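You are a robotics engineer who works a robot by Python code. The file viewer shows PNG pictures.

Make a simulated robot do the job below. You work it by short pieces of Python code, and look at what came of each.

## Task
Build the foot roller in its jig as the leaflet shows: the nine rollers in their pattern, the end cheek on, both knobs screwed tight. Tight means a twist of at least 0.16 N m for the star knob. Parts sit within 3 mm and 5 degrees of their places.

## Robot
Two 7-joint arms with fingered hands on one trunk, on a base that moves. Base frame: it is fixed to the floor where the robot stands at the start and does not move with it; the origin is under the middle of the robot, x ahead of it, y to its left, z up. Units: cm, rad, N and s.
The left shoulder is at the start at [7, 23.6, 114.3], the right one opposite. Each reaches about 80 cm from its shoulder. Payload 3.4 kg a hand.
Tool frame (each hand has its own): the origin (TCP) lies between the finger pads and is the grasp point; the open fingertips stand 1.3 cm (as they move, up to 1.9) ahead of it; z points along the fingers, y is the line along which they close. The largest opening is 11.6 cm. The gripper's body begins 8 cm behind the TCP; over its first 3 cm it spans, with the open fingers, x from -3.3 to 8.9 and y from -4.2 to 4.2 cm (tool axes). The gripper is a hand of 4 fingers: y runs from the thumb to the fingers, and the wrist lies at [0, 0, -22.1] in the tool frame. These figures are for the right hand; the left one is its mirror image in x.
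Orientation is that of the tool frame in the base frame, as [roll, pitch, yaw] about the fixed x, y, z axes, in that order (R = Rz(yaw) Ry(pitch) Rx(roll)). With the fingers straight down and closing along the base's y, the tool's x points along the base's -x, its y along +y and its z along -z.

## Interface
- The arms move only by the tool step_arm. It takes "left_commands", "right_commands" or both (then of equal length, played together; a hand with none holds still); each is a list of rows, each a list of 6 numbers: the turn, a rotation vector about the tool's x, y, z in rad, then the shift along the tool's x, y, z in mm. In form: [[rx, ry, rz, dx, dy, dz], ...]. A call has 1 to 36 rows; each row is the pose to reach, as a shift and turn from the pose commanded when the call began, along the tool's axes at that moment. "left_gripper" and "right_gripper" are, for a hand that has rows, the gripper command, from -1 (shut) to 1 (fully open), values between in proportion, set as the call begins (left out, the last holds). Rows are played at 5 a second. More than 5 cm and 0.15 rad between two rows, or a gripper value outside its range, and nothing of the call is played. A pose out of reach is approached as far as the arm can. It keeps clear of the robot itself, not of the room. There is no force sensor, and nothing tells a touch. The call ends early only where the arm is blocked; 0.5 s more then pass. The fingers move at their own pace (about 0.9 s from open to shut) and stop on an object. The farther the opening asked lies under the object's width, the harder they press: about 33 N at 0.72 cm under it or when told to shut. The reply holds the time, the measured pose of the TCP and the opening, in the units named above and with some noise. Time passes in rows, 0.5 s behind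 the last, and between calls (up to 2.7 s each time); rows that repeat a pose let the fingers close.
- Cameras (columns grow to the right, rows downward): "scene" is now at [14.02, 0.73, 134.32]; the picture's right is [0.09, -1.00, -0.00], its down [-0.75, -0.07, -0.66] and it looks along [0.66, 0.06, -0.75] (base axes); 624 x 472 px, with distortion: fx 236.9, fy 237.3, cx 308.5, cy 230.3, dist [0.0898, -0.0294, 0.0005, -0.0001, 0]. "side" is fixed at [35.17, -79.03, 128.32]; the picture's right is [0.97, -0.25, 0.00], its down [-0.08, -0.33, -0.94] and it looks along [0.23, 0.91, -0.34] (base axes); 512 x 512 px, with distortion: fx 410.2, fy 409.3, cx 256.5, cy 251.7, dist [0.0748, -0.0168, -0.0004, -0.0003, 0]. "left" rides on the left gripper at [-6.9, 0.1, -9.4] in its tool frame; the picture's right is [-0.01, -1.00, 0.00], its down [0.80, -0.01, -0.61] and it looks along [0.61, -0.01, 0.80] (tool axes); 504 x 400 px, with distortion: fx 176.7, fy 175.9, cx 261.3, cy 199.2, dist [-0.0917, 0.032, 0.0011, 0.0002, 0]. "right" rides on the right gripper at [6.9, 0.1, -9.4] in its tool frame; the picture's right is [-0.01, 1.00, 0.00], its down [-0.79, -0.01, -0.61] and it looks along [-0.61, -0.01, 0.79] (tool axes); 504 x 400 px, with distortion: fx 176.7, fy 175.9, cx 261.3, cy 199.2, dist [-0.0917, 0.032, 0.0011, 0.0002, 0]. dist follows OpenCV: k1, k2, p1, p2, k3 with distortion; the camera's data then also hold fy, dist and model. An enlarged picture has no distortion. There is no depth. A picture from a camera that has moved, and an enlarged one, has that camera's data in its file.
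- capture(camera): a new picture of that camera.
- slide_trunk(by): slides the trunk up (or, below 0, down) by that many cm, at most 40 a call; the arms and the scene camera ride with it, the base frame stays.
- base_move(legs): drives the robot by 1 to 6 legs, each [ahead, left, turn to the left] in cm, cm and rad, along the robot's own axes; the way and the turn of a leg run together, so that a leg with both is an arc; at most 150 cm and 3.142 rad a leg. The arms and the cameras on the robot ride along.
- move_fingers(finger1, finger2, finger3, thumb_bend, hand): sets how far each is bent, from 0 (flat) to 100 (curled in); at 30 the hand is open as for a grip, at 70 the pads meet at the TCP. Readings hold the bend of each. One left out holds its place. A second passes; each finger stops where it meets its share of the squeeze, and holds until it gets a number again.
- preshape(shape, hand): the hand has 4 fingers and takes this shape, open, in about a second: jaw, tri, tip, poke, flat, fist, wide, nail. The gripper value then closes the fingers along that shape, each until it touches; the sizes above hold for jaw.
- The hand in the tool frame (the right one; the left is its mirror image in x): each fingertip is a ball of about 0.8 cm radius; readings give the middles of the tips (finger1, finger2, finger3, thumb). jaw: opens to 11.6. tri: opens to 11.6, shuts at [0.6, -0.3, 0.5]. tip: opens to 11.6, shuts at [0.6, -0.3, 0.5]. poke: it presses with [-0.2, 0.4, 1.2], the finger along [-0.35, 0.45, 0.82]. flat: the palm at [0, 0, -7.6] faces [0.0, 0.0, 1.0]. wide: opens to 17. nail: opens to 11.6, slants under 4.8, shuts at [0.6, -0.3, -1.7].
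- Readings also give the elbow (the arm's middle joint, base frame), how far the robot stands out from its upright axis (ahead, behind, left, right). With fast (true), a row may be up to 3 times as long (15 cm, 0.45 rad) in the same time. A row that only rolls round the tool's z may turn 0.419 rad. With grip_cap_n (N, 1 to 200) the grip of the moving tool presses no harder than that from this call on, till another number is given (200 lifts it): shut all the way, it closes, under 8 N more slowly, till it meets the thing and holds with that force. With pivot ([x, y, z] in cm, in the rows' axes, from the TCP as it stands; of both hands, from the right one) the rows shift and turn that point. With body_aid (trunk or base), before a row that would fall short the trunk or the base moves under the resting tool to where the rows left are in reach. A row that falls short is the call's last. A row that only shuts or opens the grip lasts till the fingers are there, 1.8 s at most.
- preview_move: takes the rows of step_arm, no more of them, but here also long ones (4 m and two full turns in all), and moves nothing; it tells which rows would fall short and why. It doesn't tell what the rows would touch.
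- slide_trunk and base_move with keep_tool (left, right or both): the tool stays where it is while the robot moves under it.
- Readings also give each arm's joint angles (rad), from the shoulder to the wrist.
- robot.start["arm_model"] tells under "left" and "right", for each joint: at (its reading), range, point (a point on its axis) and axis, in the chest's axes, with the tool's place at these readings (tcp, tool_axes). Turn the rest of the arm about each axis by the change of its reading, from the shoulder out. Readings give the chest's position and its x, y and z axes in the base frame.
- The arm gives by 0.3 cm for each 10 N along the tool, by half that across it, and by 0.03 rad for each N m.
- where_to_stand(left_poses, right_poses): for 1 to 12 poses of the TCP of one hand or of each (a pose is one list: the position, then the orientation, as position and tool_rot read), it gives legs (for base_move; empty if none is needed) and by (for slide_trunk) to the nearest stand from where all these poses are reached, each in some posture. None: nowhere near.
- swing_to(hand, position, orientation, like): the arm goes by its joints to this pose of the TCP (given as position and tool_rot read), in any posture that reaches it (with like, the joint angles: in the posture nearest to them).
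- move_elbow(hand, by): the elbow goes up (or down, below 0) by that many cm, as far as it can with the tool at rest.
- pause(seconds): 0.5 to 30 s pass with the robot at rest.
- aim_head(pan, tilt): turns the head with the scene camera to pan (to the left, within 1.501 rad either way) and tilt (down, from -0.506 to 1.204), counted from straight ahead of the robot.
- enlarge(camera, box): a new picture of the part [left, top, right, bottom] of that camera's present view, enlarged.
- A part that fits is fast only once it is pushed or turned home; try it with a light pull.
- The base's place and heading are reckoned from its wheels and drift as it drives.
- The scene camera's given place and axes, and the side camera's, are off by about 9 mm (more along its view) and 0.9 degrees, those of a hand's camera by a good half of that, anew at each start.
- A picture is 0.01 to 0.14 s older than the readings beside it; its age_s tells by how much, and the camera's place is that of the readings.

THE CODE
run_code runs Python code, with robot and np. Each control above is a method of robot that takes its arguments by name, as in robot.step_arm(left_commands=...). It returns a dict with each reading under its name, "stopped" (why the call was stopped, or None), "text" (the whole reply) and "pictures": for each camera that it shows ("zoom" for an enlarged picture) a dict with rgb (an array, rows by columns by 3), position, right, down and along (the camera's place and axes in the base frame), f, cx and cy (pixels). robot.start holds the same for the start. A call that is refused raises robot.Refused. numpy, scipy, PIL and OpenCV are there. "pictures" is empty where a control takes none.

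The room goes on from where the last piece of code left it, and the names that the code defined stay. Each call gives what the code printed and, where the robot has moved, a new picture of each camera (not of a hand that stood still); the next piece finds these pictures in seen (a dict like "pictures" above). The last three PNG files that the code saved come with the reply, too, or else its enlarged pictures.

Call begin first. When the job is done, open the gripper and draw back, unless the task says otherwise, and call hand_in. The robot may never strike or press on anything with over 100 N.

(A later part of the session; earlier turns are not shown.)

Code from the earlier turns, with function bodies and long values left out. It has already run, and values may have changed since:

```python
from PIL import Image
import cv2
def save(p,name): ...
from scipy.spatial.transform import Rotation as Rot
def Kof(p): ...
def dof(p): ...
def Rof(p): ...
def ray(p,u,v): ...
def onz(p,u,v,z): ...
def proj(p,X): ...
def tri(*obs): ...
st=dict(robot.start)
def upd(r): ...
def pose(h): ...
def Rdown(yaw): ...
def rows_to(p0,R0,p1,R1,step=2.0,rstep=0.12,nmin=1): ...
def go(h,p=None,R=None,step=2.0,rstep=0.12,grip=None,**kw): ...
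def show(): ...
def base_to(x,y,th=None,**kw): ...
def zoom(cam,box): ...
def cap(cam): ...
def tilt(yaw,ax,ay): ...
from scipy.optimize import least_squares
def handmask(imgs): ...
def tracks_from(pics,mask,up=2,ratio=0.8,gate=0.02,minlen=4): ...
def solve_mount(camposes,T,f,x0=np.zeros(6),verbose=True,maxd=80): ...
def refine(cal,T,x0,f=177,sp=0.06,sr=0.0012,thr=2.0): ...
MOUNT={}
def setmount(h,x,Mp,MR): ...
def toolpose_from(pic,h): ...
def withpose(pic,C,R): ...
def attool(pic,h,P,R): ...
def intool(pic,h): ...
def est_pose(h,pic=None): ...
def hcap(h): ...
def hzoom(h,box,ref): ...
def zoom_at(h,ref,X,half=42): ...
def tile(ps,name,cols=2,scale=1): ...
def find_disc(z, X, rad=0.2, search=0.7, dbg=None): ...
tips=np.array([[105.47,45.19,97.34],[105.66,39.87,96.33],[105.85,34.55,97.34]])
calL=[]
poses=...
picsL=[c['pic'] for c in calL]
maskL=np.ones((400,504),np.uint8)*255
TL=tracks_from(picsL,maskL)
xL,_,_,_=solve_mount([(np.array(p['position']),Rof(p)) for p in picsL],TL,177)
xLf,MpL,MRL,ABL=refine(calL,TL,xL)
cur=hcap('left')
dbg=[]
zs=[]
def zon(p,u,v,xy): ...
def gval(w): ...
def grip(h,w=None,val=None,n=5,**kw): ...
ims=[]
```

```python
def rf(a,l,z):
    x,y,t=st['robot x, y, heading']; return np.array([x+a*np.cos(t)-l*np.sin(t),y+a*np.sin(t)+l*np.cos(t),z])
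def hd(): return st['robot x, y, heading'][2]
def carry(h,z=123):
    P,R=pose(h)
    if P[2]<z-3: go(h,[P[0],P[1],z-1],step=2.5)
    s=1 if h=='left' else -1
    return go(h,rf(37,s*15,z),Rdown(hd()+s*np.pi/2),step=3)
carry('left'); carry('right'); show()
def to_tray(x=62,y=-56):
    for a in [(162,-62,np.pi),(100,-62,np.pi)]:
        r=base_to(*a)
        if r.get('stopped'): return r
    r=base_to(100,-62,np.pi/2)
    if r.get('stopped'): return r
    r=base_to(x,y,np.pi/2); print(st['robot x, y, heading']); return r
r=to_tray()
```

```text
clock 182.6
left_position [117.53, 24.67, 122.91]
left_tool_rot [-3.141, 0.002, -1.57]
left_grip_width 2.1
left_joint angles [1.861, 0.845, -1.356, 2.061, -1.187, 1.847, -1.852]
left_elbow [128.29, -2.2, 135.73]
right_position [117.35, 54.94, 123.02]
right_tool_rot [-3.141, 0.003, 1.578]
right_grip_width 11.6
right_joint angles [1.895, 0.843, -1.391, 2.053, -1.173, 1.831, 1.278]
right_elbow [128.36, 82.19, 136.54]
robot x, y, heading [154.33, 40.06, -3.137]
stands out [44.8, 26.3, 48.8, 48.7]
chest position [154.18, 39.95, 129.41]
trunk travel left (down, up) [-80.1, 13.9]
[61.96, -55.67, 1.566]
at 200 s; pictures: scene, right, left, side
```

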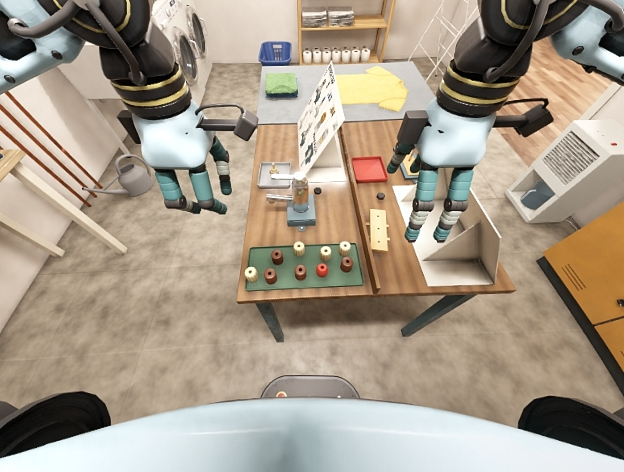

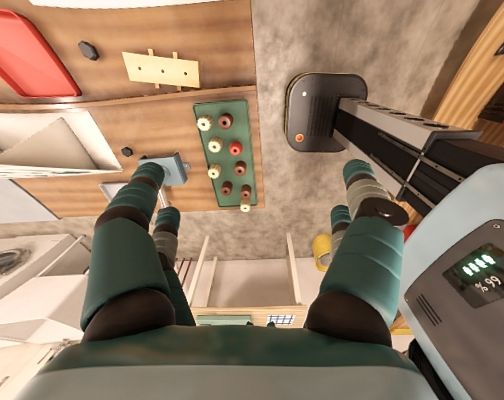

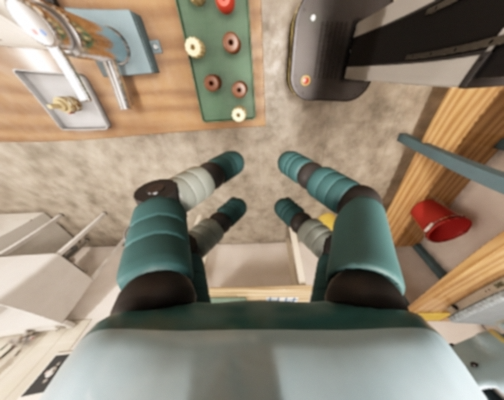

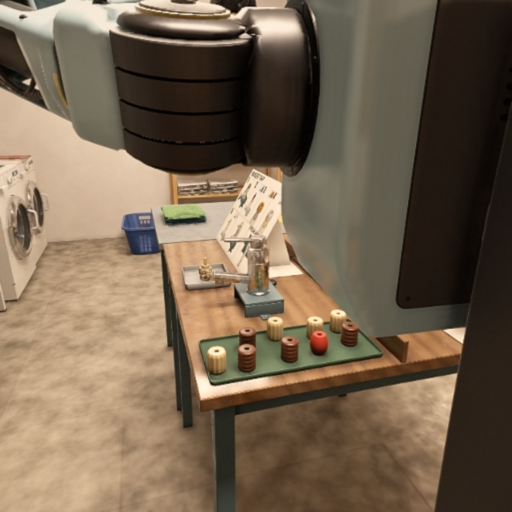

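```python
r=go('left',rf(30,25,123),step=3)
r=go('right',[66,-12,108],Rdown(0),step=2.5)
r=go('right',[64,-10,100],Rdown(0),step=2); r=upd(robot.pause(seconds=0.5))
v1=hcap('right'); save(v1,'a.png'); show()
z1=hzoom('right',[180,40,340,250],v1); save(z1,'b.png')
```

```text
clock 205.8
left_position [37.17, -25.59, 123.2]
left_tool_rot [3.141, 0.003, 3.139]
left_grip_width 2.1
left_joint angles [1.854, 1.3, -1.229, 2.339, -1.065, 1.939, -1.993]
left_elbow [13.04, -39.43, 133.01]
right_position [63.8, -9.82, 100.11]
right_tool_rot [-3.138, 0.003, 0.004]
right_grip_width 11.6
right_joint angles [1.499, 0.318, -1.698, 1.567, -1.642, 1.415, 1.253]
right_elbow [91.78, -22.1, 127.36]
robot x, y, heading [61.96, -55.67, 1.566]
stands out [53.7, 26.3, 56.0, 35.6]
chest position [61.88, -55.53, 129.34]
trunk travel left (down, up) [-80.1, 13.9]
at 206 s; pictures: scene, right, left, side, a.png, b.png
```

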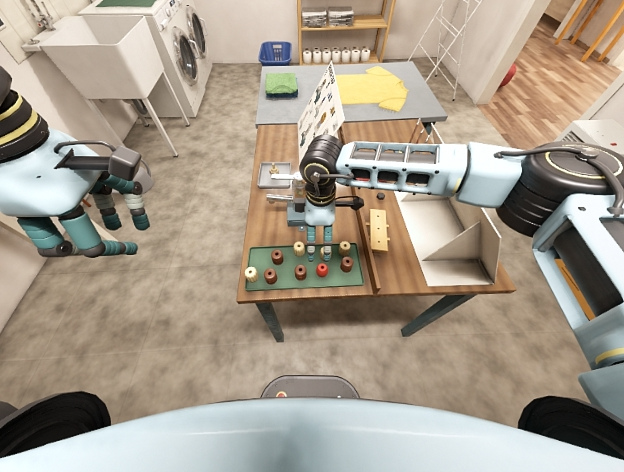

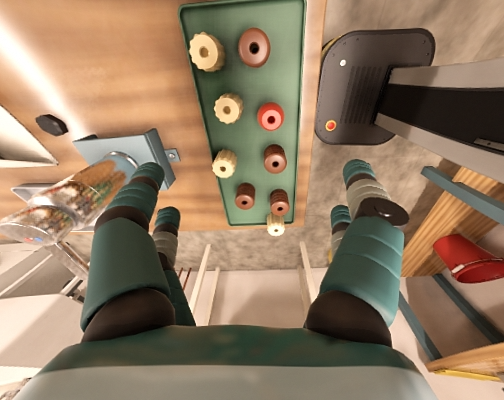

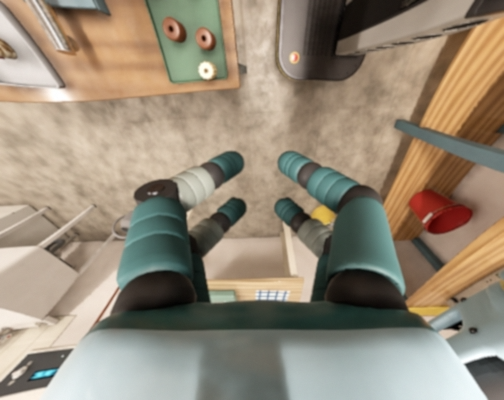

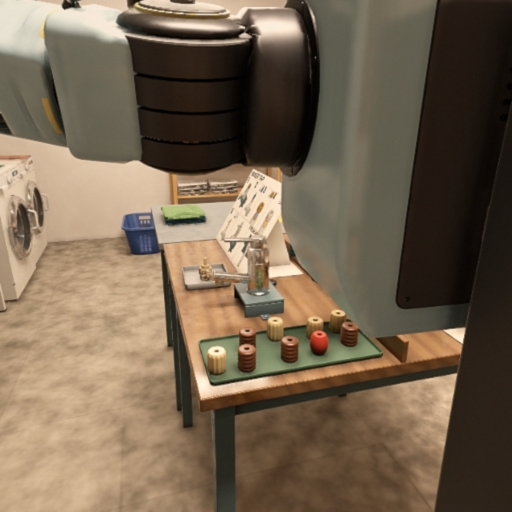

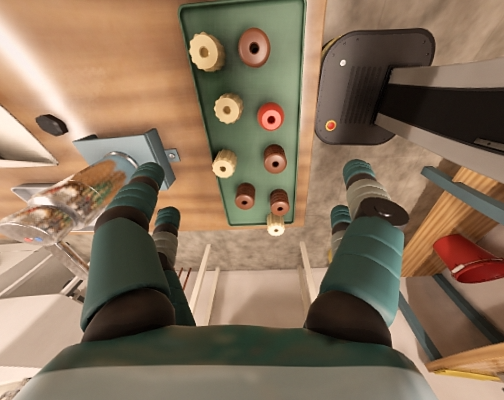

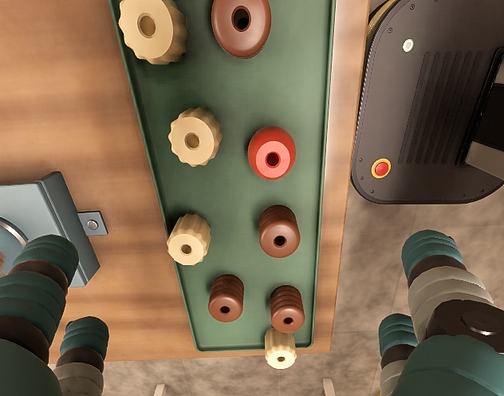

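```python
def ortho(z,X,half=3.0,res=0.02,axes=None):
    n=int(half/res); g=np.arange(-n,n+1)*res; gx,gy=np.meshgrid(g,g)
    A=np.eye(3) if axes is None else axes
    Pts=np.array(X)+gx.reshape(-1,1)*A[:,0]+gy.reshape(-1,1)*A[:,1]
    c=(Pts-z['position'])@Rof(z)
    if z.get('dist') is None: uv=c[:,:2]/c[:,2:]*[z['f'],z.get('fy') or z['f']]+[z['cx'],z['cy']]
    else: uv=proj(z,Pts)
    uv=uv.reshape(2*n+1,2*n+1,2).astype(np.float32)
    return cv2.remap(np.asarray(z['rgb']).astype(np.uint8),uv[...,0],uv[...,1],cv2.INTER_CUBIC,borderMode=cv2.BORDER_REPLICATE),n
def fit_circle(z,X,radii,sign=1,search=0.8,dbg=None,res=0.02,view=None):
    # sign +1: darker inside; -1: brighter inside; 0: either.  returns point on the plane z=X[2], radius, score
    radii=np.atleast_1d(radii); half=search+radii.max()+0.2
    im,n=ortho(z,X,half,res); f=cv2.GaussianBlur(im.astype(np.float32),(0,0),1.0)
    gx=np.stack([cv2.Sobel(f[...,k],cv2.CV_32F,1,0)/8 for k in range(3)],-1); gy=np.stack([cv2.Sobel(f[...,k],cv2.CV_32F,0,1)/8 for k in range(3)],-1)
    if sign!=0: gx=gx.mean(2); gy=gy.mean(2)
    else:
        k=(gx**2+gy**2).argmax(2)[...,None]; gx=np.take_along_axis(gx,k,2)[...,0]; gy=np.take_along_axis(gy,k,2)[...,0]
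    m=np.hypot(gx,gy)+1e-6; w=m/(m+2.5); cx,cy=gx/m,gy/m
    best=None
    for r in radii:
        rp=r/res; N=int(rp+3); yy,xx=np.mgrid[-N:N+1,-N:N+1]; d=np.hypot(xx,yy)+1e-9; ring=np.exp(-(d-rp)**2/2/0.8**2); ring/=ring.sum()
        ux,uy=xx/d,yy/d
        F=lambda a,k: cv2.filter2D(a.astype(np.float32),-1,k.astype(np.float32))
        if sign!=0: sc=sign*(F(w*cx,ring*ux)+F(w*cy,ring*uy))
        else: sc=F(w*(cx*cx-cy*cy),ring*(ux*ux-uy*uy))+F(w*2*cx*cy,ring*2*ux*uy)
        Y,Xg=np.mgrid[:2*n+1,:2*n+1]; s2=np.where((Xg-n)**2+(Y-n)**2>(search/res)**2,-9,sc)
        j,i=np.unravel_index(s2.argmax(),sc.shape)
        if best is None or sc[j,i]>best[0]:
            pk=lambda a,b,c: float(np.clip(0.5*(a-c)/(a-2*b+c-1e-9),-1,1))
            best=(float(sc[j,i]),i+pk(*sc[j,i-1:i+2]),j+pk(*sc[j-1:j+2,i]),r)
    s,i,j,r=best; Pt=np.array(X,float)+[(i-n)*res,(j-n)*res,0]
    if dbg is not None:
        vh=view or max(r*2.2,0.6); d,nn=ortho(z,Pt,vh,vh/70)
        for a in np.linspace(0,2*np.pi,16,endpoint=False): cv2.circle(d,(int(round((nn+r/vh*70*np.cos(a))*16)),int(round((nn+r/vh*70*np.sin(a))*16))),14,(0,255,0),-1,cv2.LINE_AA,4)
        dbg.append(d)
    return Pt,float(r),s
names=['c1','b1','c2','red','c3','b2','b3','b4','c4']
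uv0=[(204,50),(254,48),(226,110),(271,120),(223,167),(274,163),(244,201),(279,208),(276,230)]
ROL={n:onz(v1,u,v,84.6) for n,(u,v) in zip(names,uv0)}; print(ROL)
obs={n:[] for n in names}; dbg=[]
for p in ([64,-10,100],[58,-8,97],[70,-12,97]):
    r=go('right',p,Rdown(0)); r=upd(robot.pause(seconds=0.5)); cur=hcap('right')
    for n in names:
        z=zoom_at('right',cur,ROL[n]); Pt,rr,s=fit_circle(z,ROL[n],np.arange(0.38,0.6,0.02),1,dbg=dbg,view=2.2)
        obs[n].append((z,*proj(z,Pt))); print(n,Pt,round(rr,2),round(s,2),end=' | ')
    print()
tile(dbg,'a.png',cols=9)
for n in names: print(n,tri(*obs[n]))
```

```text
{'c1': array([73.14, -4.02, 84.6 ]), 'b1': array([73.2 , -9.61, 84.6 ]), 'c2': array([66.76, -5.77, 84.6 ]), 'red': array([ 65.42, -11.65,  84.6 ]), 'c3': array([58.47, -4.31, 84.6 ]), 'b2': array([ 59.08, -12.25,  84.6 ]), 'b3': array([51.7 , -7.16, 84.6 ]), 'b4': array([ 50.04, -13.48,  84.6 ]), 'c4': array([ 44.15, -13.18,  84.6 ])}
c1 [72.85 -3.97 84.6 ] 0.46 0.78 | b1 [73.11 -9.57 84.6 ] 0.58 0.88 | c2 [66.66 -5.87 84.6 ] 0.46 0.79 | red [ 65.37 -11.63  84.6 ] 0.46 0.87 | c3 [58.07 -4.18 84.6 ] 0.46 0.9 | b2 [ 58.81 -12.41  84.6 ] 0.46 0.86 | b3 [51.25 -7.15 84.6 ] 0.46 0.88 | b4 [ 49.76 -13.62  84.6 ] 0.46 0.89 | c4 [ 43.96 -13.14  84.6 ] 0.46 0.92 | 
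c1 [73.57 -3.36 84.6 ] 0.46 0.25 | b1 [73.57 -9.07 84.6 ] 0.38 0.16 | c2 [66.66 -5.79 84.6 ] 0.46 0.86 | red [ 65.39 -11.57  84.6 ] 0.58 0.91 | c3 [58.06 -4.1  84.6 ] 0.46 0.8 | b2 [ 58.78 -12.37  84.6 ] 0.58 0.87 | b3 [51.24 -7.09 84.6 ] 0.46 0.86 | b4 [ 49.77 -13.57  84.6 ] 0.46 0.88 | c4 [ 43.97 -13.08  84.6 ] 0.46 0.92 | 
c1 [72.92 -4.03 84.6 ] 0.46 0.87 | b1 [73.17 -9.63 84.6 ] 0.46 0.73 | c2 [66.71 -5.95 84.6 ] 0.46 0.9 | red [ 65.45 -11.69  84.6 ] 0.46 0.88 | c3 [58.14 -4.27 84.6 ] 0.46 0.92 | b2 [ 58.89 -12.49  84.6 ] 0.46 0.9 | b3 [51.32 -7.24 84.6 ] 0.46 0.89 | b4 [ 49.83 -13.71  84.6 ] 0.46 0.88 | c4 [ 44.05 -13.22  84.6 ] 0.44 0.91 | 
c1 (array([73.02, -4.02, 85.37]), [0.27, 0.5, 0.31])
b1 (array([73.24, -9.45, 84.98]), [0.22, 0.42, 0.24])
c2 (array([66.64, -5.84, 84.45]), [0.02, 0.08, 0.06])
red (array([ 65.36, -11.64,  84.44]), [0.03, 0.05, 0.05])
c3 (array([57.98, -4.13, 84.4 ]), [0.01, 0.07, 0.07])
b2 (array([ 58.69, -12.44,  84.35]), [0.01, 0.03, 0.04])
b3 (array([51.07, -7.13, 84.37]), [0.01, 0.06, 0.06])
b4 (array([ 49.57, -13.67,  84.36]), [0.02, 0.05, 0.06])
c4 (array([ 43.65, -13.18,  84.31]), [0.02, 0.04, 0.05])
at 211 s; pictures: scene, right, side, a.png
```

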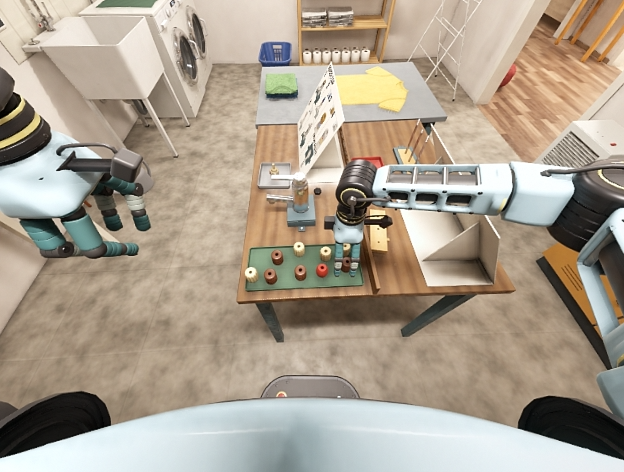

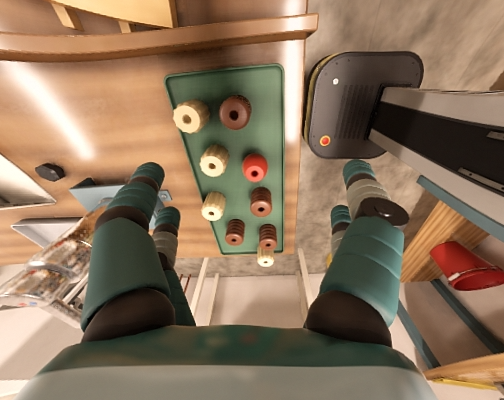

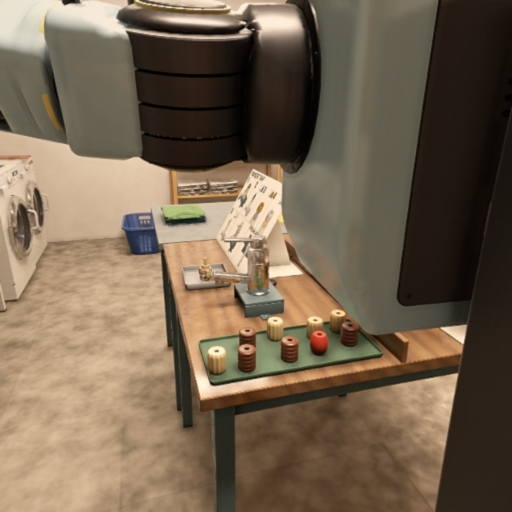

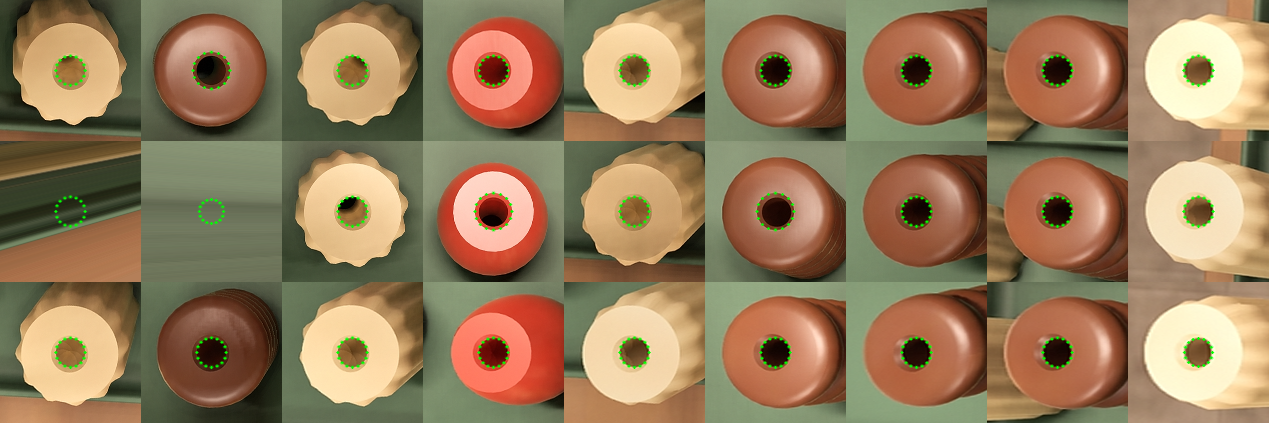

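```python
ZH=84.4
ROL={'c1':[72.87,-4.0],'b1':[73.13,-9.6],'c2':[66.64,-5.84],'red':[65.36,-11.64],'c3':[57.98,-4.13],'b2':[58.69,-12.44],'b3':[51.07,-7.13],'b4':[49.57,-13.67],'c4':[43.65,-13.18]}
ROL={k:np.array(v+[ZH]) for k,v in ROL.items()}; LEFT=set(ROL); OFF=np.zeros(3)
def clearance(n,yaw,yt=2.6):
    R=Rdown(yaw); m=9
    for k in LEFT-{n}:
        d=np.abs(R.T@(ROL[k]-ROL[n])); m=min(m,np.hypot(d[0]-1.9,d[1]-np.clip(d[1],yt,yt+1.1))-2.7)
    return m
def dmove(h,d,step=1.0,settle=0.5,rv=(0,0,0),rstep=0.1,**kw):
    P,R=pose(h); t=R.T@np.array(d,float); rv=np.array(rv,float); n=int(max(1,np.ceil(np.linalg.norm(t)/step),np.ceil(np.linalg.norm(rv)/rstep)))
    rows=[list(map(float,np.r_[rv*i/n,t*10*i/n])) for i in range(1,n+1)]
    r=upd(robot.step_arm(**{h+'_commands':rows},**kw))
    if settle and not r.get('stopped'): upd(robot.pause(seconds=settle))
    return r
def see_hole(h,X,dbg=None,search=0.8,radii=np.arange(0.43,0.5,0.01)):
    cur=hcap(h); z=zoom_at(h,cur,X); Pt,rr,s=fit_circle(z,X,radii,1,search=search,dbg=dbg,view=2.2)
    return Pt,rr,s,cur,z
for n in ('b1','c4'): print(n,[(round(y,1),round(clearance(n,y),2)) for y in np.arange(-1.6,1.61,0.2)])
```

```text
b1 [(np.float64(-1.6), np.float64(0.64)), (np.float64(-1.4), np.float64(0.86)), (np.float64(-1.2), np.float64(0.81)), (np.float64(-1.0), np.float64(0.25)), (np.float64(-0.8), np.float64(-0.4)), (np.float64(-0.6), np.float64(-1.03)), (np.float64(-0.4), np.float64(-1.25)), (np.float64(-0.2), np.float64(-0.88)), (np.float64(-0.0), np.float64(-0.19)), (np.float64(0.2), np.float64(-0.59)), (np.float64(0.4), np.float64(-1.14)), (np.float64(0.6), np.float64(-1.2)), (np.float64(0.8), np.float64(-0.73)), (np.float64(1.0), np.float64(-0.03)), (np.float64(1.2), np.float64(0.54)), (np.float64(1.4), np.float64(0.71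)), (np.float64(1.6), np.float64(0.67))]
c4 [(np.float64(-1.6), np.float64(0.04)), (np.float64(-1.4), np.float64(-0.61)), (np.float64(-1.2), np.float64(-0.92)), (np.float64(-1.0), np.float64(-0.71)), (np.float64(-0.8), np.float64(-0.12)), (np.float64(-0.6), np.float64(0.56)), (np.float64(-0.4), np.float64(1.12)), (np.float64(-0.2), np.float64(1.73)), (np.float64(-0.0), np.float64(1.84)), (np.float64(0.2), np.float64(1.22)), (np.float64(0.4), np.float64(0.66)), (np.float64(0.6), np.float64(0.01)), (np.float64(0.8), np.float64(-0.63)), (np.float64(1.0), np.float64(-0.92)), (np.float64(1.2), np.float64(-0.69)), (np.float64(1.4), np.float64(-0.09)), (np.float64(1.6), np.float64(-0.17))]
at 211 s; pictures: none, as the robot has not moved
```

```python
def best_yaw(n,lo,hi,pref):
    ys=np.arange(lo,hi,0.05); sc=[min(clearance(n,y),1.5)-0.1*abs(y-pref) for y in ys]; y=ys[int(np.argmax(sc))]; return round(float(y),2),round(float(clearance(n,y)),2)
for n in ROL: print(n,best_yaw(n,-0.8,2.0,0))
```

```text
c1 (1.85, 0.65)
b1 (1.85, 1.09)
c2 (0.9, 0.71)
red (1.7, 0.83)
c3 (0.0, 2.06)
b2 (0.0, 2.06)
b3 (0.95, 1.59)
b4 (-0.2, 0.77)
c4 (0.0, 1.84)
at 211 s; pictures: none, as the robot has not moved
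```

```python
def hover_center(h,n,yaw,zs=(92,87.5)):
    global OFF
    X=ROL[n]+OFF; dbg=[]
    r=go(h,[X[0],X[1],max(pose(h)[0][2]-0.0,96) if pose(h)[0][2]<100 else 100],Rdown(yaw),grip=gval(3.7),step=2.5)
    if r.get('stopped'): return None
    for k,zz in enumerate(zs):
        r=go(h,[X[0],X[1],zz],Rdown(yaw),step=1.5); upd(robot.pause(seconds=0.5))
        Pt,rr,s,cur,z=see_hole(h,X,dbg,search=1.2 if k==0 else 0.6)
        P,R=cur['tool']; print('hole',Pt,round(rr,2),round(s,2),'tool',P,'rot err',Rot.from_matrix(Rdown(yaw).T@R).as_rotvec()*1000)
        if s<0.6: tile(dbg+[z],'dbg.png'); print('weak'); return None
        X=Pt
    tile(dbg,'dbg.png',cols=4); save(z,'z.png')
    return X-P,P
res_=hover_center('right','b2',0.0); print(res_)
```

```text
hole [ 58.73 -12.35  84.4 ] 0.47 0.77 tool [ 58.71 -12.2   92.04] rot err [ 6.35  2.27 -6.  ]
hole [ 58.84 -12.38  84.4 ] 0.47 0.64 tool [ 58.78 -12.46  87.56] rot err [-4.56  2.61  2.13]
(array([ 0.06,  0.08, -3.16]), array([ 58.78, -12.46,  87.56]))
at 216 s; pictures: scene, right, side, dbg.png, z.png
```

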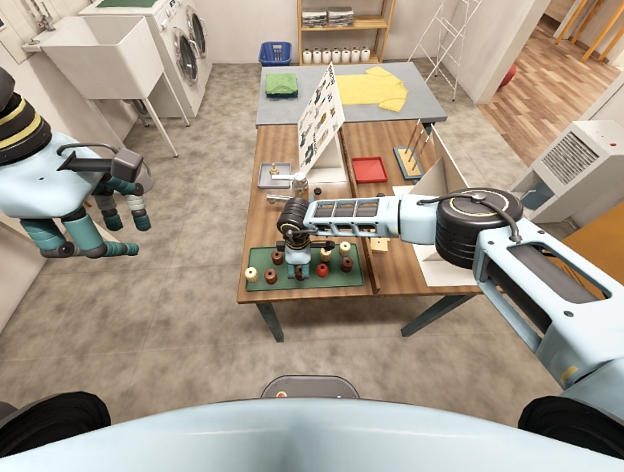

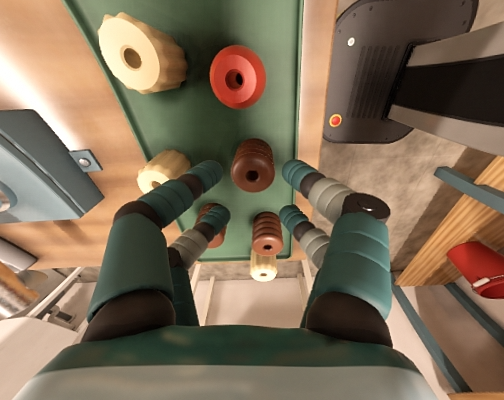

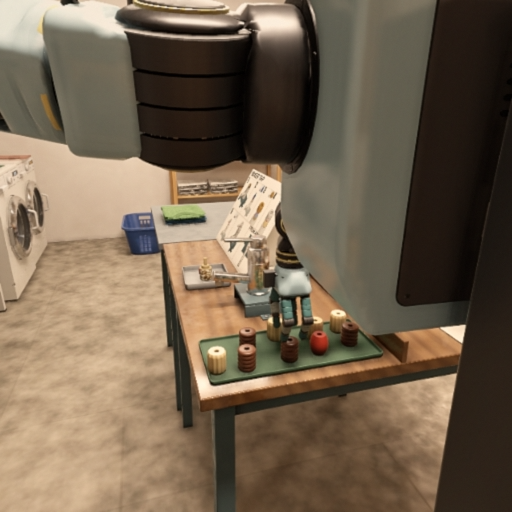

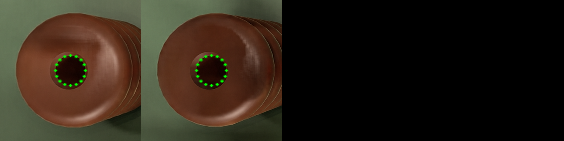

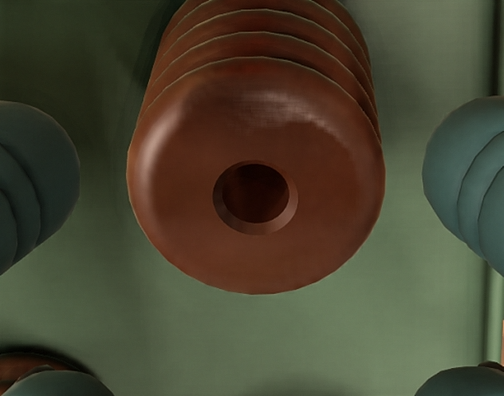

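```python
def fine(h,p,R,step=1.0,settle=0.5,**kw):
    P0,R0=est_pose(h); return dmove(h,np.array(p)-P0,step=step,settle=settle,rv=Rot.from_matrix(R0.T@R).as_rotvec(),**kw)
def hole_in_hand(h,zt,dbg=None,guess=(0,0),search=0.7):
    # hole edge of a held roller, in tool axes (z flipped so that the circle fit sees a level plane)
    pic=cap(h); t=intool(pic,h); X=np.array([guess[0],guess[1],zt],float); z=zoom_at(h,t,X,half=45)
    Pt,rr,s=fit_circle(z,X,np.arange(0.43,0.5,0.005),1,search=search,dbg=dbg,view=2.2,res=0.015)
    return Pt,rr,s,z
d,P=res_; 
r=fine('right',[P[0]+d[0],P[1]+d[1],83.3],Rdown(0)); P,R=est_pose('right'); print(P,Rot.from_matrix(Rdown(0).T@R).as_rotvec()*1000)
dbg=[]; a=hole_in_hand('right',P[2]-ZH,dbg); print(a[:3])
r=grip('right',val=-1,n=8,grip_cap_n=15); print(st['right_grip_width'],st['right_fingertips'],st['right_bend'])
b=hole_in_hand('right',P[2]-ZH,dbg); print(b[:3])
tile([a[3],b[3],zoom('side',[260,305,345,390]),np.hstack(dbg)],'a.png')
```

```text
[ 58.83 -12.37  83.31] [-0.51 -4.82  2.44]
(array([-0.24,  0.01, -1.09]), 0.48500000000000004, 0.6457827091217041)
1.2 [[1.9, 1.34, 0.44], [-1.92, 0.76, 0.24], [-1.92, -1.02, 0.34], [2.02, -0.9, 0.34]] [67.0, 70.0, 69.0, 67.0]
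(array([-0.39,  0.05, -1.09]), 0.49500000000000005, 0.6185554265975952)
at 220 s; pictures: scene, right, side, a.png
```

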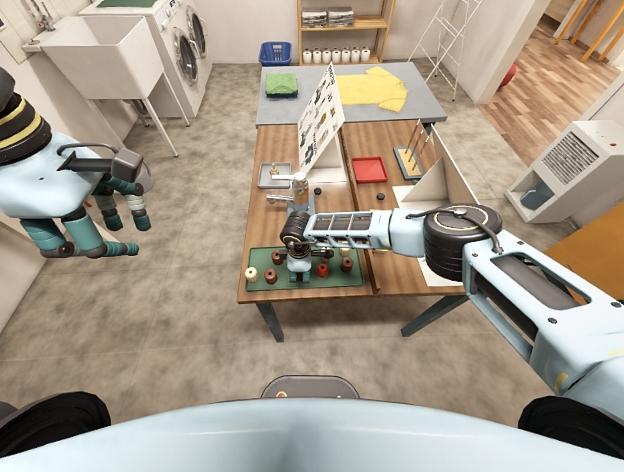

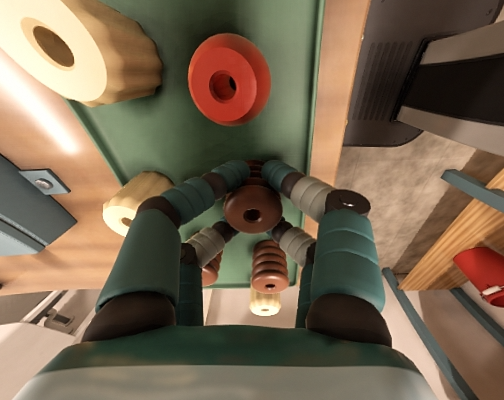

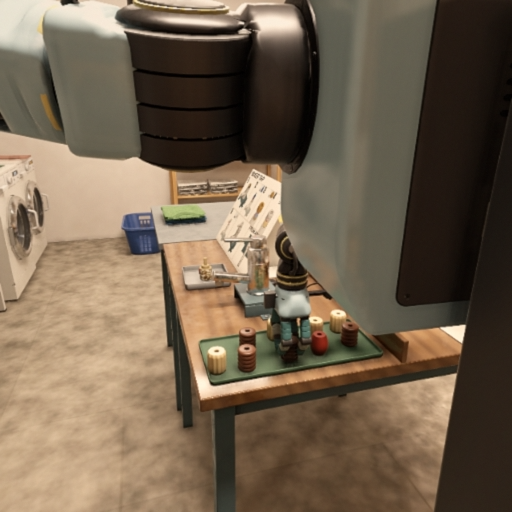

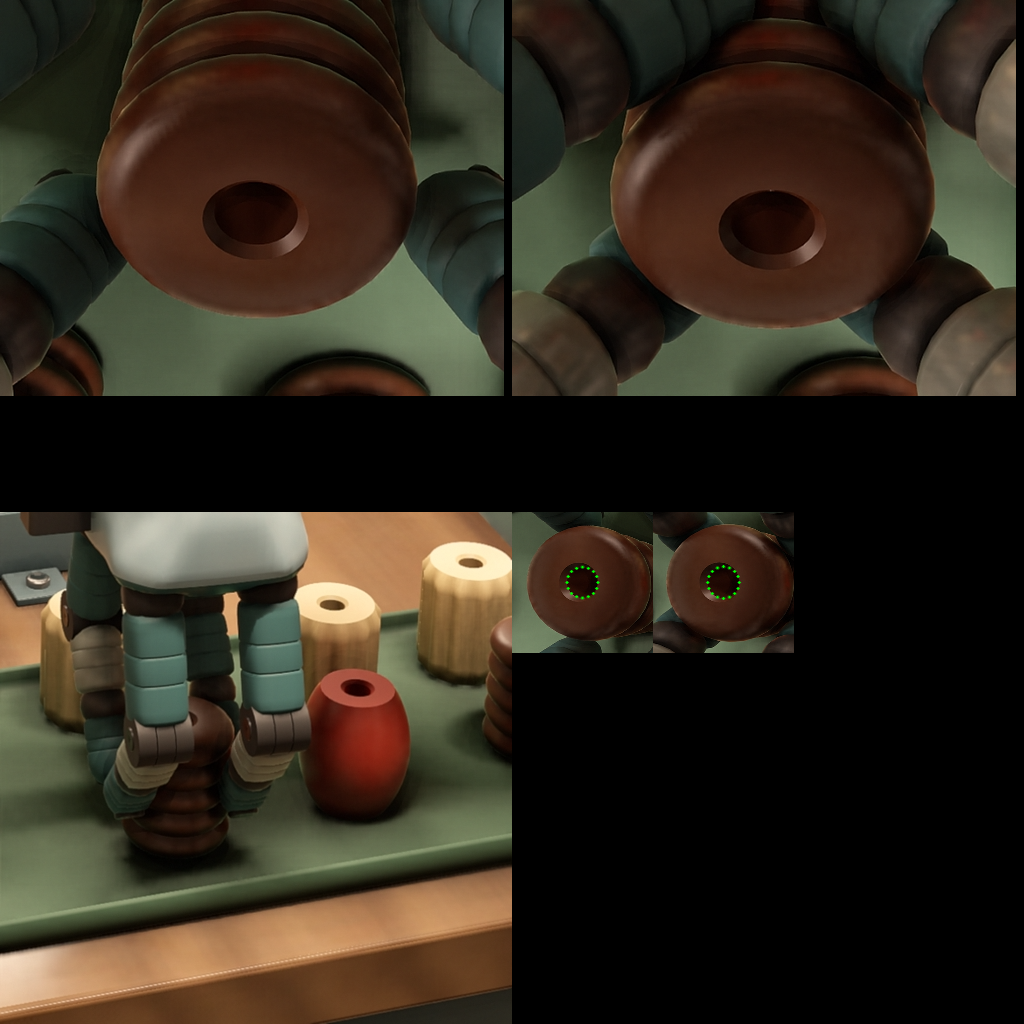

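```python
def circ(c,r,n=48):
    t=np.linspace(0,2*np.pi,n,endpoint=False); return np.array(c)+r*np.c_[np.cos(t),np.sin(t),0*t]
def ballpts(p,c,r,n=32):
    d=np.array(c)-p['position']; d/=np.linalg.norm(d); a=np.cross(d,[0.3,0.5,0.1]); a/=np.linalg.norm(a); b=np.cross(d,a)
    t=np.linspace(0,2*np.pi,n,endpoint=False); return np.array(c)+r*(np.outer(np.cos(t),a)+np.outer(np.sin(t),b))
def overlay(p,sets,scale=2,gain=1.0):
    im=cv2.resize(np.clip(np.asarray(p['rgb'])*gain,0,255).astype(np.uint8),None,fx=scale,fy=scale,interpolation=cv2.INTER_CUBIC)
    cols=[(0,255,0),(255,255,0),(0,255,255),(255,0,255),(255,255,255)]
    for k,S in enumerate(sets):
        for u,v in np.atleast_2d(proj(p,S)):
            if abs(u)<5000 and abs(v)<5000: cv2.circle(im,(int(((u+.5)*scale-.5)*16),int(((v+.5)*scale-.5)*16)),20,cols[k%5],-1,cv2.LINE_AA,4)
    return im
za=a[3]; zb=b[3]; print(za['f'])
full=hzoom('right',[190,120,320,260],intool(cap('right'),'right'))
ft=np.array(st['right_fingertips'])
A_=overlay(za,[circ([0,0,-1.21],0.58),circ([0,0,-0.79],1.8),np.vstack([ballpts(za,[-1.9,s*2.65,0.45],0.8) for s in(1,-1)])],scale=1,gain=1.6)
B_=overlay(full,[np.vstack([ballpts(full,c,0.8) for c in ft])],scale=1,gain=1.6)
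tile([A_,B_],'a.png',scale=1.5)
```

```text
960.4
at 220 s; pictures: a.png
```

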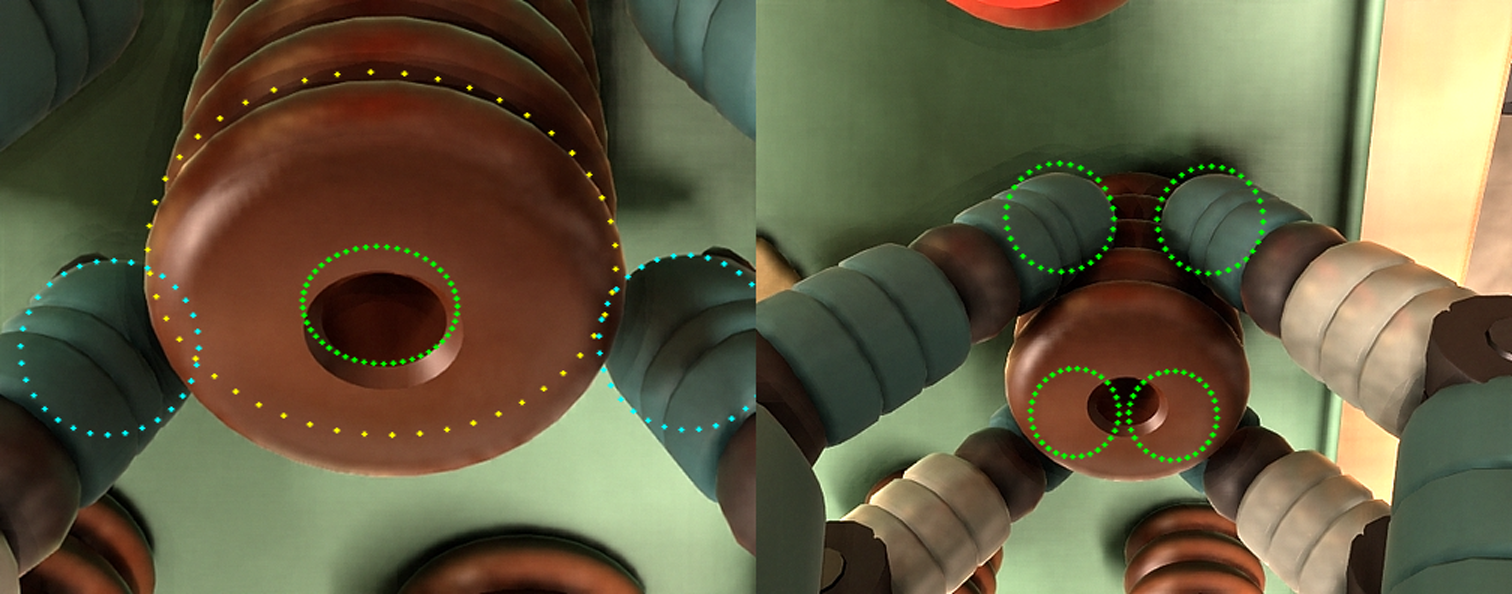

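```python
r=dmove('right',[0,0,8],step=1.0); print(st['right_grip_width'],st['right_fingertips'])
LEFT.discard('b2')
def edge_fit(z,X,r0,band=0.06,n=120,arcs=None,res=0.004):
    # refine centre and radius of a level circle by radial edge search; returns centre, radius, rms, count
    im=cv2.GaussianBlur(np.asarray(z['rgb']).astype(np.float32),(0,0),0.8); c=np.array(X,float); r=r0
    for it in range(3):
        t=np.linspace(0,2*np.pi,n,endpoint=False); rr=r+np.arange(-band,band+1e-9,res)
        Pts=c+np.stack([np.outer(np.cos(t),rr),np.outer(np.sin(t),rr),np.zeros((n,len(rr)))],-1).reshape(-1,3)
        cc=(Pts-z['position'])@Rof(z); uv=(cc[:,:2]/cc[:,2:]*z['f']+[z['cx'],z['cy']]).reshape(n,len(rr),2).astype(np.float32)
        S=cv2.remap(im,uv[...,0],uv[...,1],cv2.INTER_CUBIC); S=cv2.GaussianBlur(S,(0,0),sigmaX=2,sigmaY=0.7)
        G=np.linalg.norm(np.gradient(S,axis=1),axis=2); k=G.argmax(1); g=G.max(1); ok=(k>1)&(k<len(rr)-2)&(g>0.15)
        if arcs is not None: ok&=arcs(t)
        x=np.c_[np.cos(t),np.sin(t)]*rr[k][:,None]; w=np.minimum(g,1.0)[ok]
        s=least_squares(lambda p:(np.linalg.norm(x[ok]-p[:2],axis=1)-p[2])*w,[0,0,r],loss='cauchy',f_scale=0.006)
        c[:2]+=s.x[:2]; r=s.x[2]; e=np.linalg.norm(x[ok]-s.x[:2],axis=1)-r
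    return c,float(r),float(np.median(np.abs(e))),int((np.abs(e)<0.015).sum())
np.set_printoptions(precision=3)
for n,rs in (('c2',[.58,1.5]),('c3',[.58,1.5]),('red',[.58,1.26]),('b2',[.58]),('b3',[.58])):
    for r0 in rs:
        oo=[]
        for z,u,v in obs[n]:
            X=onz(z,u,v,84.42); X[2]=84.54; c,rr,e,k=edge_fit(z,X,r0,band=0.08); oo.append((z,*proj(z,c),c,rr,e,k))
        T,res=tri(*[o[:3] for o in oo]); print(n,r0,T,res,[(round(o[4]*(o[0]['position'][2]-T[2])/(o[0]['position'][2]-84.54),3),o[6]) for o in oo])
c_=hole_in_hand('right',-1.2,None,guess=(-.2,0))
for q in (a,b,c_):
    X=onz(q[3],*proj(q[3],q[0]),q[0][2]); X[2]-=0.12; print(edge_fit(q[3],X,0.595))
tile([c_[3]],'a.png')
```

```text
1.15 [[1.9, 1.34, 0.44], [-1.92, 0.76, 0.24], [-1.88, -1.03, 0.51], [2.02, -0.9, 0.34]]
c2 0.58 [66.643 -5.838 84.579] [0.01, 0.08, 0.07] [(np.float64(0.581), 84), (np.float64(0.585), 120), (np.float64(0.581), 77)]
c2 1.5 [66.642 -5.838 84.576] [0.02, 0.08, 0.06] [(np.float64(1.526), 89), (np.float64(1.531), 99), (np.float64(1.532), 97)]
c3 0.58 [57.98  -4.128 84.545] [0.01, 0.07, 0.07] [(np.float64(0.582), 82), (np.float64(0.586), 98), (np.float64(0.577), 93)]
c3 1.5 [57.975 -4.124 84.53 ] [0.01, 0.07, 0.07] [(np.float64(1.537), 102), (np.float64(1.536), 97), (np.float64(1.534), 110)]
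red 0.58 [ 65.361 -11.634  84.557] [0.03, 0.06, 0.05] [(np.float64(0.582), 120), (np.float64(0.584), 120), (np.float64(0.58), 89)]
red 1.26 [ 65.361 -11.633  84.559] [0.03, 0.06, 0.05] [(np.float64(1.26), 120), (np.float64(1.264), 120), (np.float64(1.262), 102)]
b2 0.58 [ 58.728 -12.43   84.528] [0.02, 0.06, 0.06] [(np.float64(0.583), 120), (np.float64(0.586), 120), (np.float64(0.58), 95)]
b3 0.58 [51.049 -7.125 84.482] [0.01, 0.06, 0.06] [(np.float64(0.576), 84), (np.float64(0.587), 92), (np.float64(0.581), 78)]
(array([-0.259,  0.014, -1.205]), 0.6043427095707661, 0.0035595914863353895, 104)
(array([-0.413,  0.061, -1.205]), 0.61760008625102, 0.0035720358901083493, 110)
(array([-0.306,  0.042, -1.32 ]), 0.6060862988411028, 0.0039060168619611257, 103)
at 223 s; pictures: scene, right, side, a.png
```

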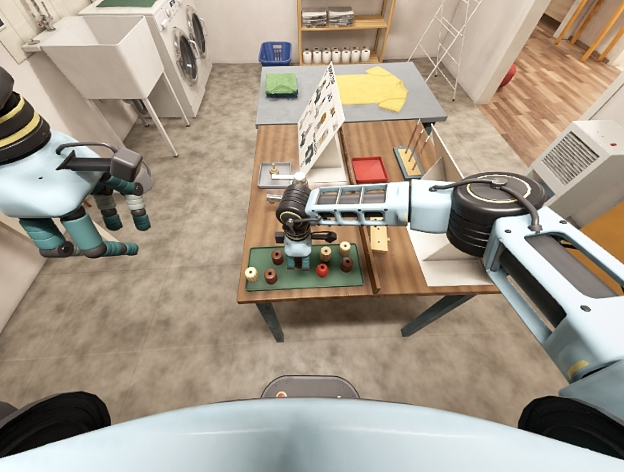

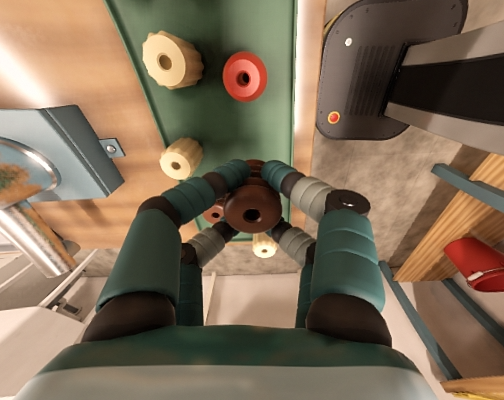

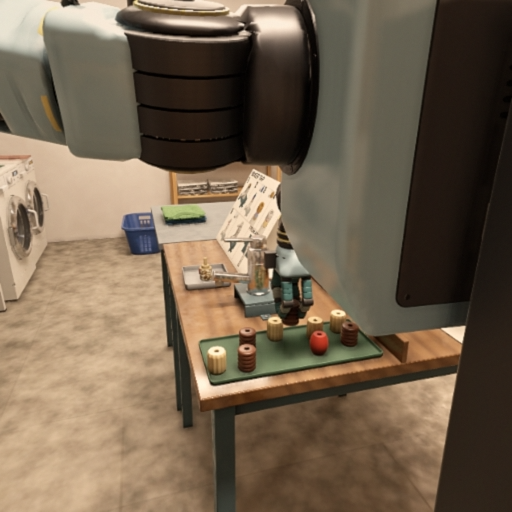

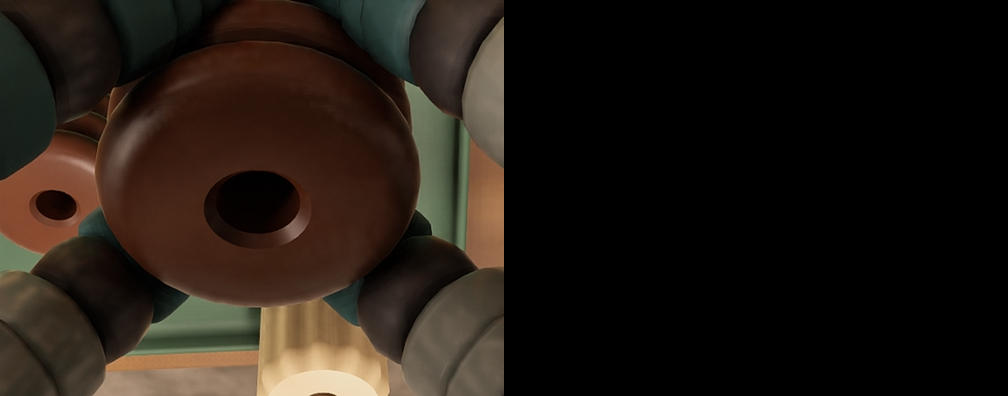

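```python
data=[]
for p in ([62,-11.6,90],[62,-11.6,93],[63,-11.6,97],[64,-11.6,102],[66,-11.6,108],[60,-11.6,99],[66,-11.6,95],[63,-15,92],[63,-8,92]):
    r=go('right',p,Rdown(0),step=1.5); upd(robot.pause(seconds=0.5)); cur=hcap('right'); X=np.array([65.36,-11.63,84.56])
    z=zoom_at('right',cur,X); Pt,rr,s=fit_circle(z,X,np.arange(1.2,1.34,0.01),0,search=0.5); c,rr,e,k=edge_fit(z,Pt,rr,band=0.05); c2,r2,e2,k2=edge_fit(z,c,rr*0.46,band=0.05)
    data.append((z,c,rr,r2)); print(cur['tool'][0],c,round(rr,4),k,round(r2,4),k2)
H=np.array([d[0]['position'][2] for d in data]); rho=np.array([d[2]/(d[0]['position'][2]-84.56) for d in data])
A=np.c_[1/rho,np.ones(len(H))]; sol=np.linalg.lstsq(A,H,rcond=None)[0]; print('r,z',sol,H-A@sol)
print(tri(*[(d[0],*proj(d[0],d[1])) for d in data]))
```

```text
[ 62.191 -11.526  90.066] [ 65.388 -11.655  84.56 ] 1.2737 120 0.5904 120
[ 61.971 -11.469  93.016] [ 65.391 -11.567  84.56 ] 1.2681 120 0.586 120
[ 62.817 -11.679  96.889] [ 65.273 -11.61   84.56 ] 1.2637 120 0.5848 120
[ 64.057 -11.568 101.815] [ 65.397 -11.67   84.56 ] 1.2572 120 0.5809 120
[ 65.928 -11.489 108.02 ] [ 65.35  -11.664  84.56 ] 1.2603 120 0.5808 120
[ 59.972 -11.589  98.95 ] [ 65.391 -11.609  84.56 ] 1.2644 120 0.5841 120
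[ 65.919 -11.615  95.031] [ 65.252 -11.585  84.56 ] 1.2653 102 0.5866 120
[ 62.884 -14.954  91.891] [ 65.313 -11.565  84.56 ] 1.2621 115 0.5848 118
[63.078 -8.041 92.038] [ 65.376 -11.771  84.56 ] 1.2651 120 0.5844 120
r,z [ 1.251 84.777] [ 0.052  0.027  0.007 -0.08   0.032  0.04   0.012 -0.066 -0.026]
(array([ 65.454, -11.647,  85.003]), [0.05, 0.07, 0.09, 0.05, 0.02, 0.04, 0.05, 0.03, 0.07])
at 241 s; pictures: scene, right, side, 372_zoom.png, 376_zoom.png, 380_zoom.png
```

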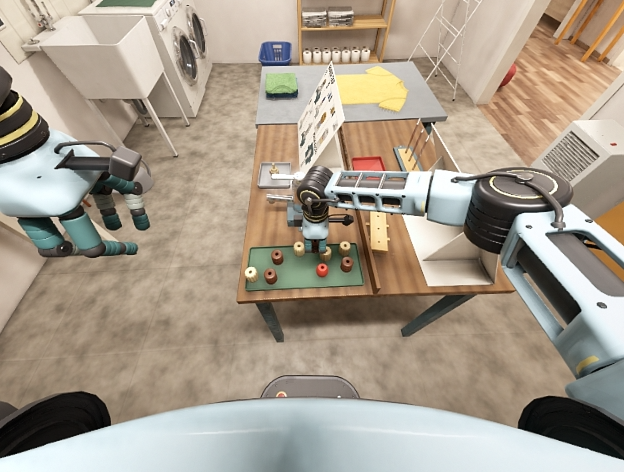

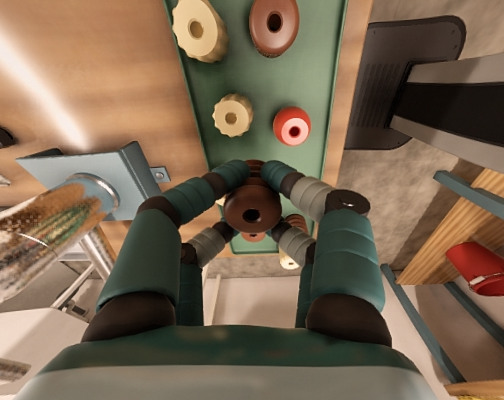

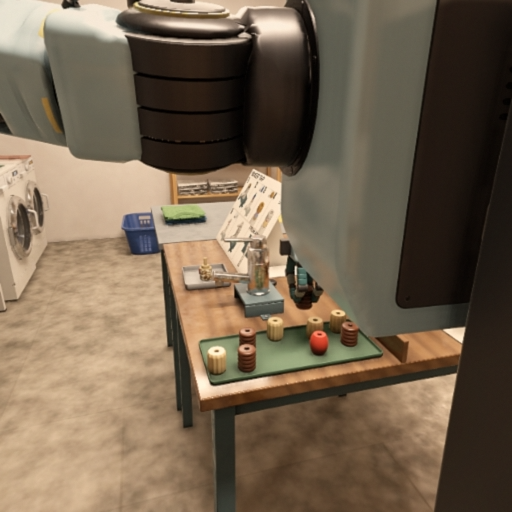

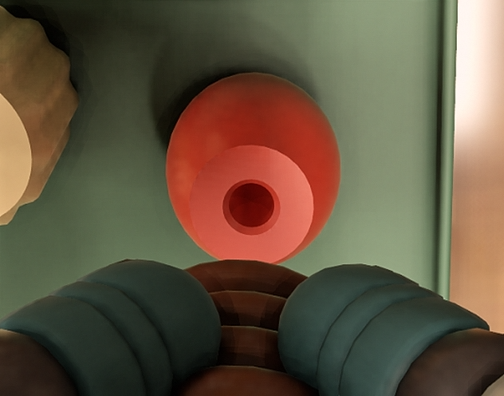

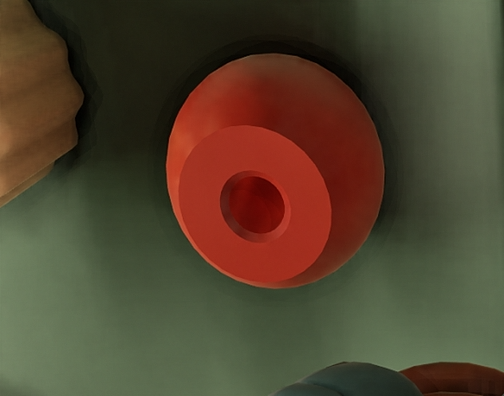

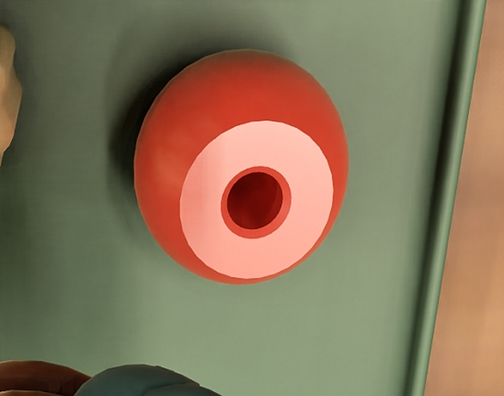

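```python
np.set_printoptions(precision=2)
ZT=84.8; ZH=ZT-0.12; RCH=0.578
for n in names:
    if n in('c1','b1'): ROL[n]=np.mean([onz(*obs[n][k],ZH) for k in(0,2)],0)
    else: ROL[n]=np.mean([onz(*o,ZH) for o in obs[n]],0)
print(ROL)
def held(h,kind,zt=-1.5,name='held.png'):
    Pt,rr,s,z=hole_in_hand(h,zt+0.12,None,search=1.0)
    C=z['position']; sc=0.465/rr; X=C+(Pt-C)*min(max(sc,0.9),1.1); X[2]-=0.12
    best=None
    for r0 in (0.55,0.58,0.61):
        c,r,e,k=edge_fit(z,X,r0,band=0.05)
        if 0.52<r<0.66 and (best is None or k>best[3]): best=(c,r,e,k)
    c,r,e,k=best; T=C+(c-C)*RCH/r; out=[T]; sets=[]
    RF={'c':1.518,'r':1.251}.get(kind[0])
    if RF:
        c2,r2,e2,k2=edge_fit(z,T,RF,band=0.06); T2=C+(c2-C)*RF/r2; print('  by flat',T2,k2)
        if k2>60: out.append(T2); out.append(T2)
    print('  by chamfer',T,k); T=np.mean(out,0)
    sets=[circ(T,RCH,24)]+([circ(T,RF)] if RF else [circ(T+[0,0,0.42],1.79)])
    Image.fromarray(overlay(z,sets,scale=1,gain=1.3)).save(name)
    return T
print(held('right','b'))
carry('right'); r=go('right',rf(33,-22,123),step=3)
res_=hover_center('left','c4',np.pi); print(res_)
```

```text
{'c1': array([72.89, -4.03, 84.68]), 'b1': array([73.15, -9.61, 84.68]), 'c2': array([66.69, -5.89, 84.68]), 'red': array([ 65.42, -11.63,  84.68]), 'c3': array([58.14, -4.2 , 84.68]), 'b2': array([ 58.87, -12.41,  84.68]), 'b3': array([51.34, -7.18, 84.68]), 'b4': array([ 49.86, -13.62,  84.68]), 'c4': array([ 44.09, -13.14,  84.68])}
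  by chamfer [ 0.04  0.06 -1.69] 110
[ 0.04  0.06 -1.69]
hole [ 44.15 -13.19  84.68] 0.46 0.89 tool [ 44.02 -13.07  91.97] rot err [-0.41 -0.88  0.5 ]
hole [ 44.09 -13.2   84.68] 0.46 0.87 tool [ 44.07 -13.26  87.56] rot err [ 2.59 -2.54 -7.06]
(array([ 0.01,  0.06, -2.88]), array([ 44.07, -13.26,  87.56]))
at 255 s; pictures: scene, right, left, side, held.png, dbg.png, z.png
```

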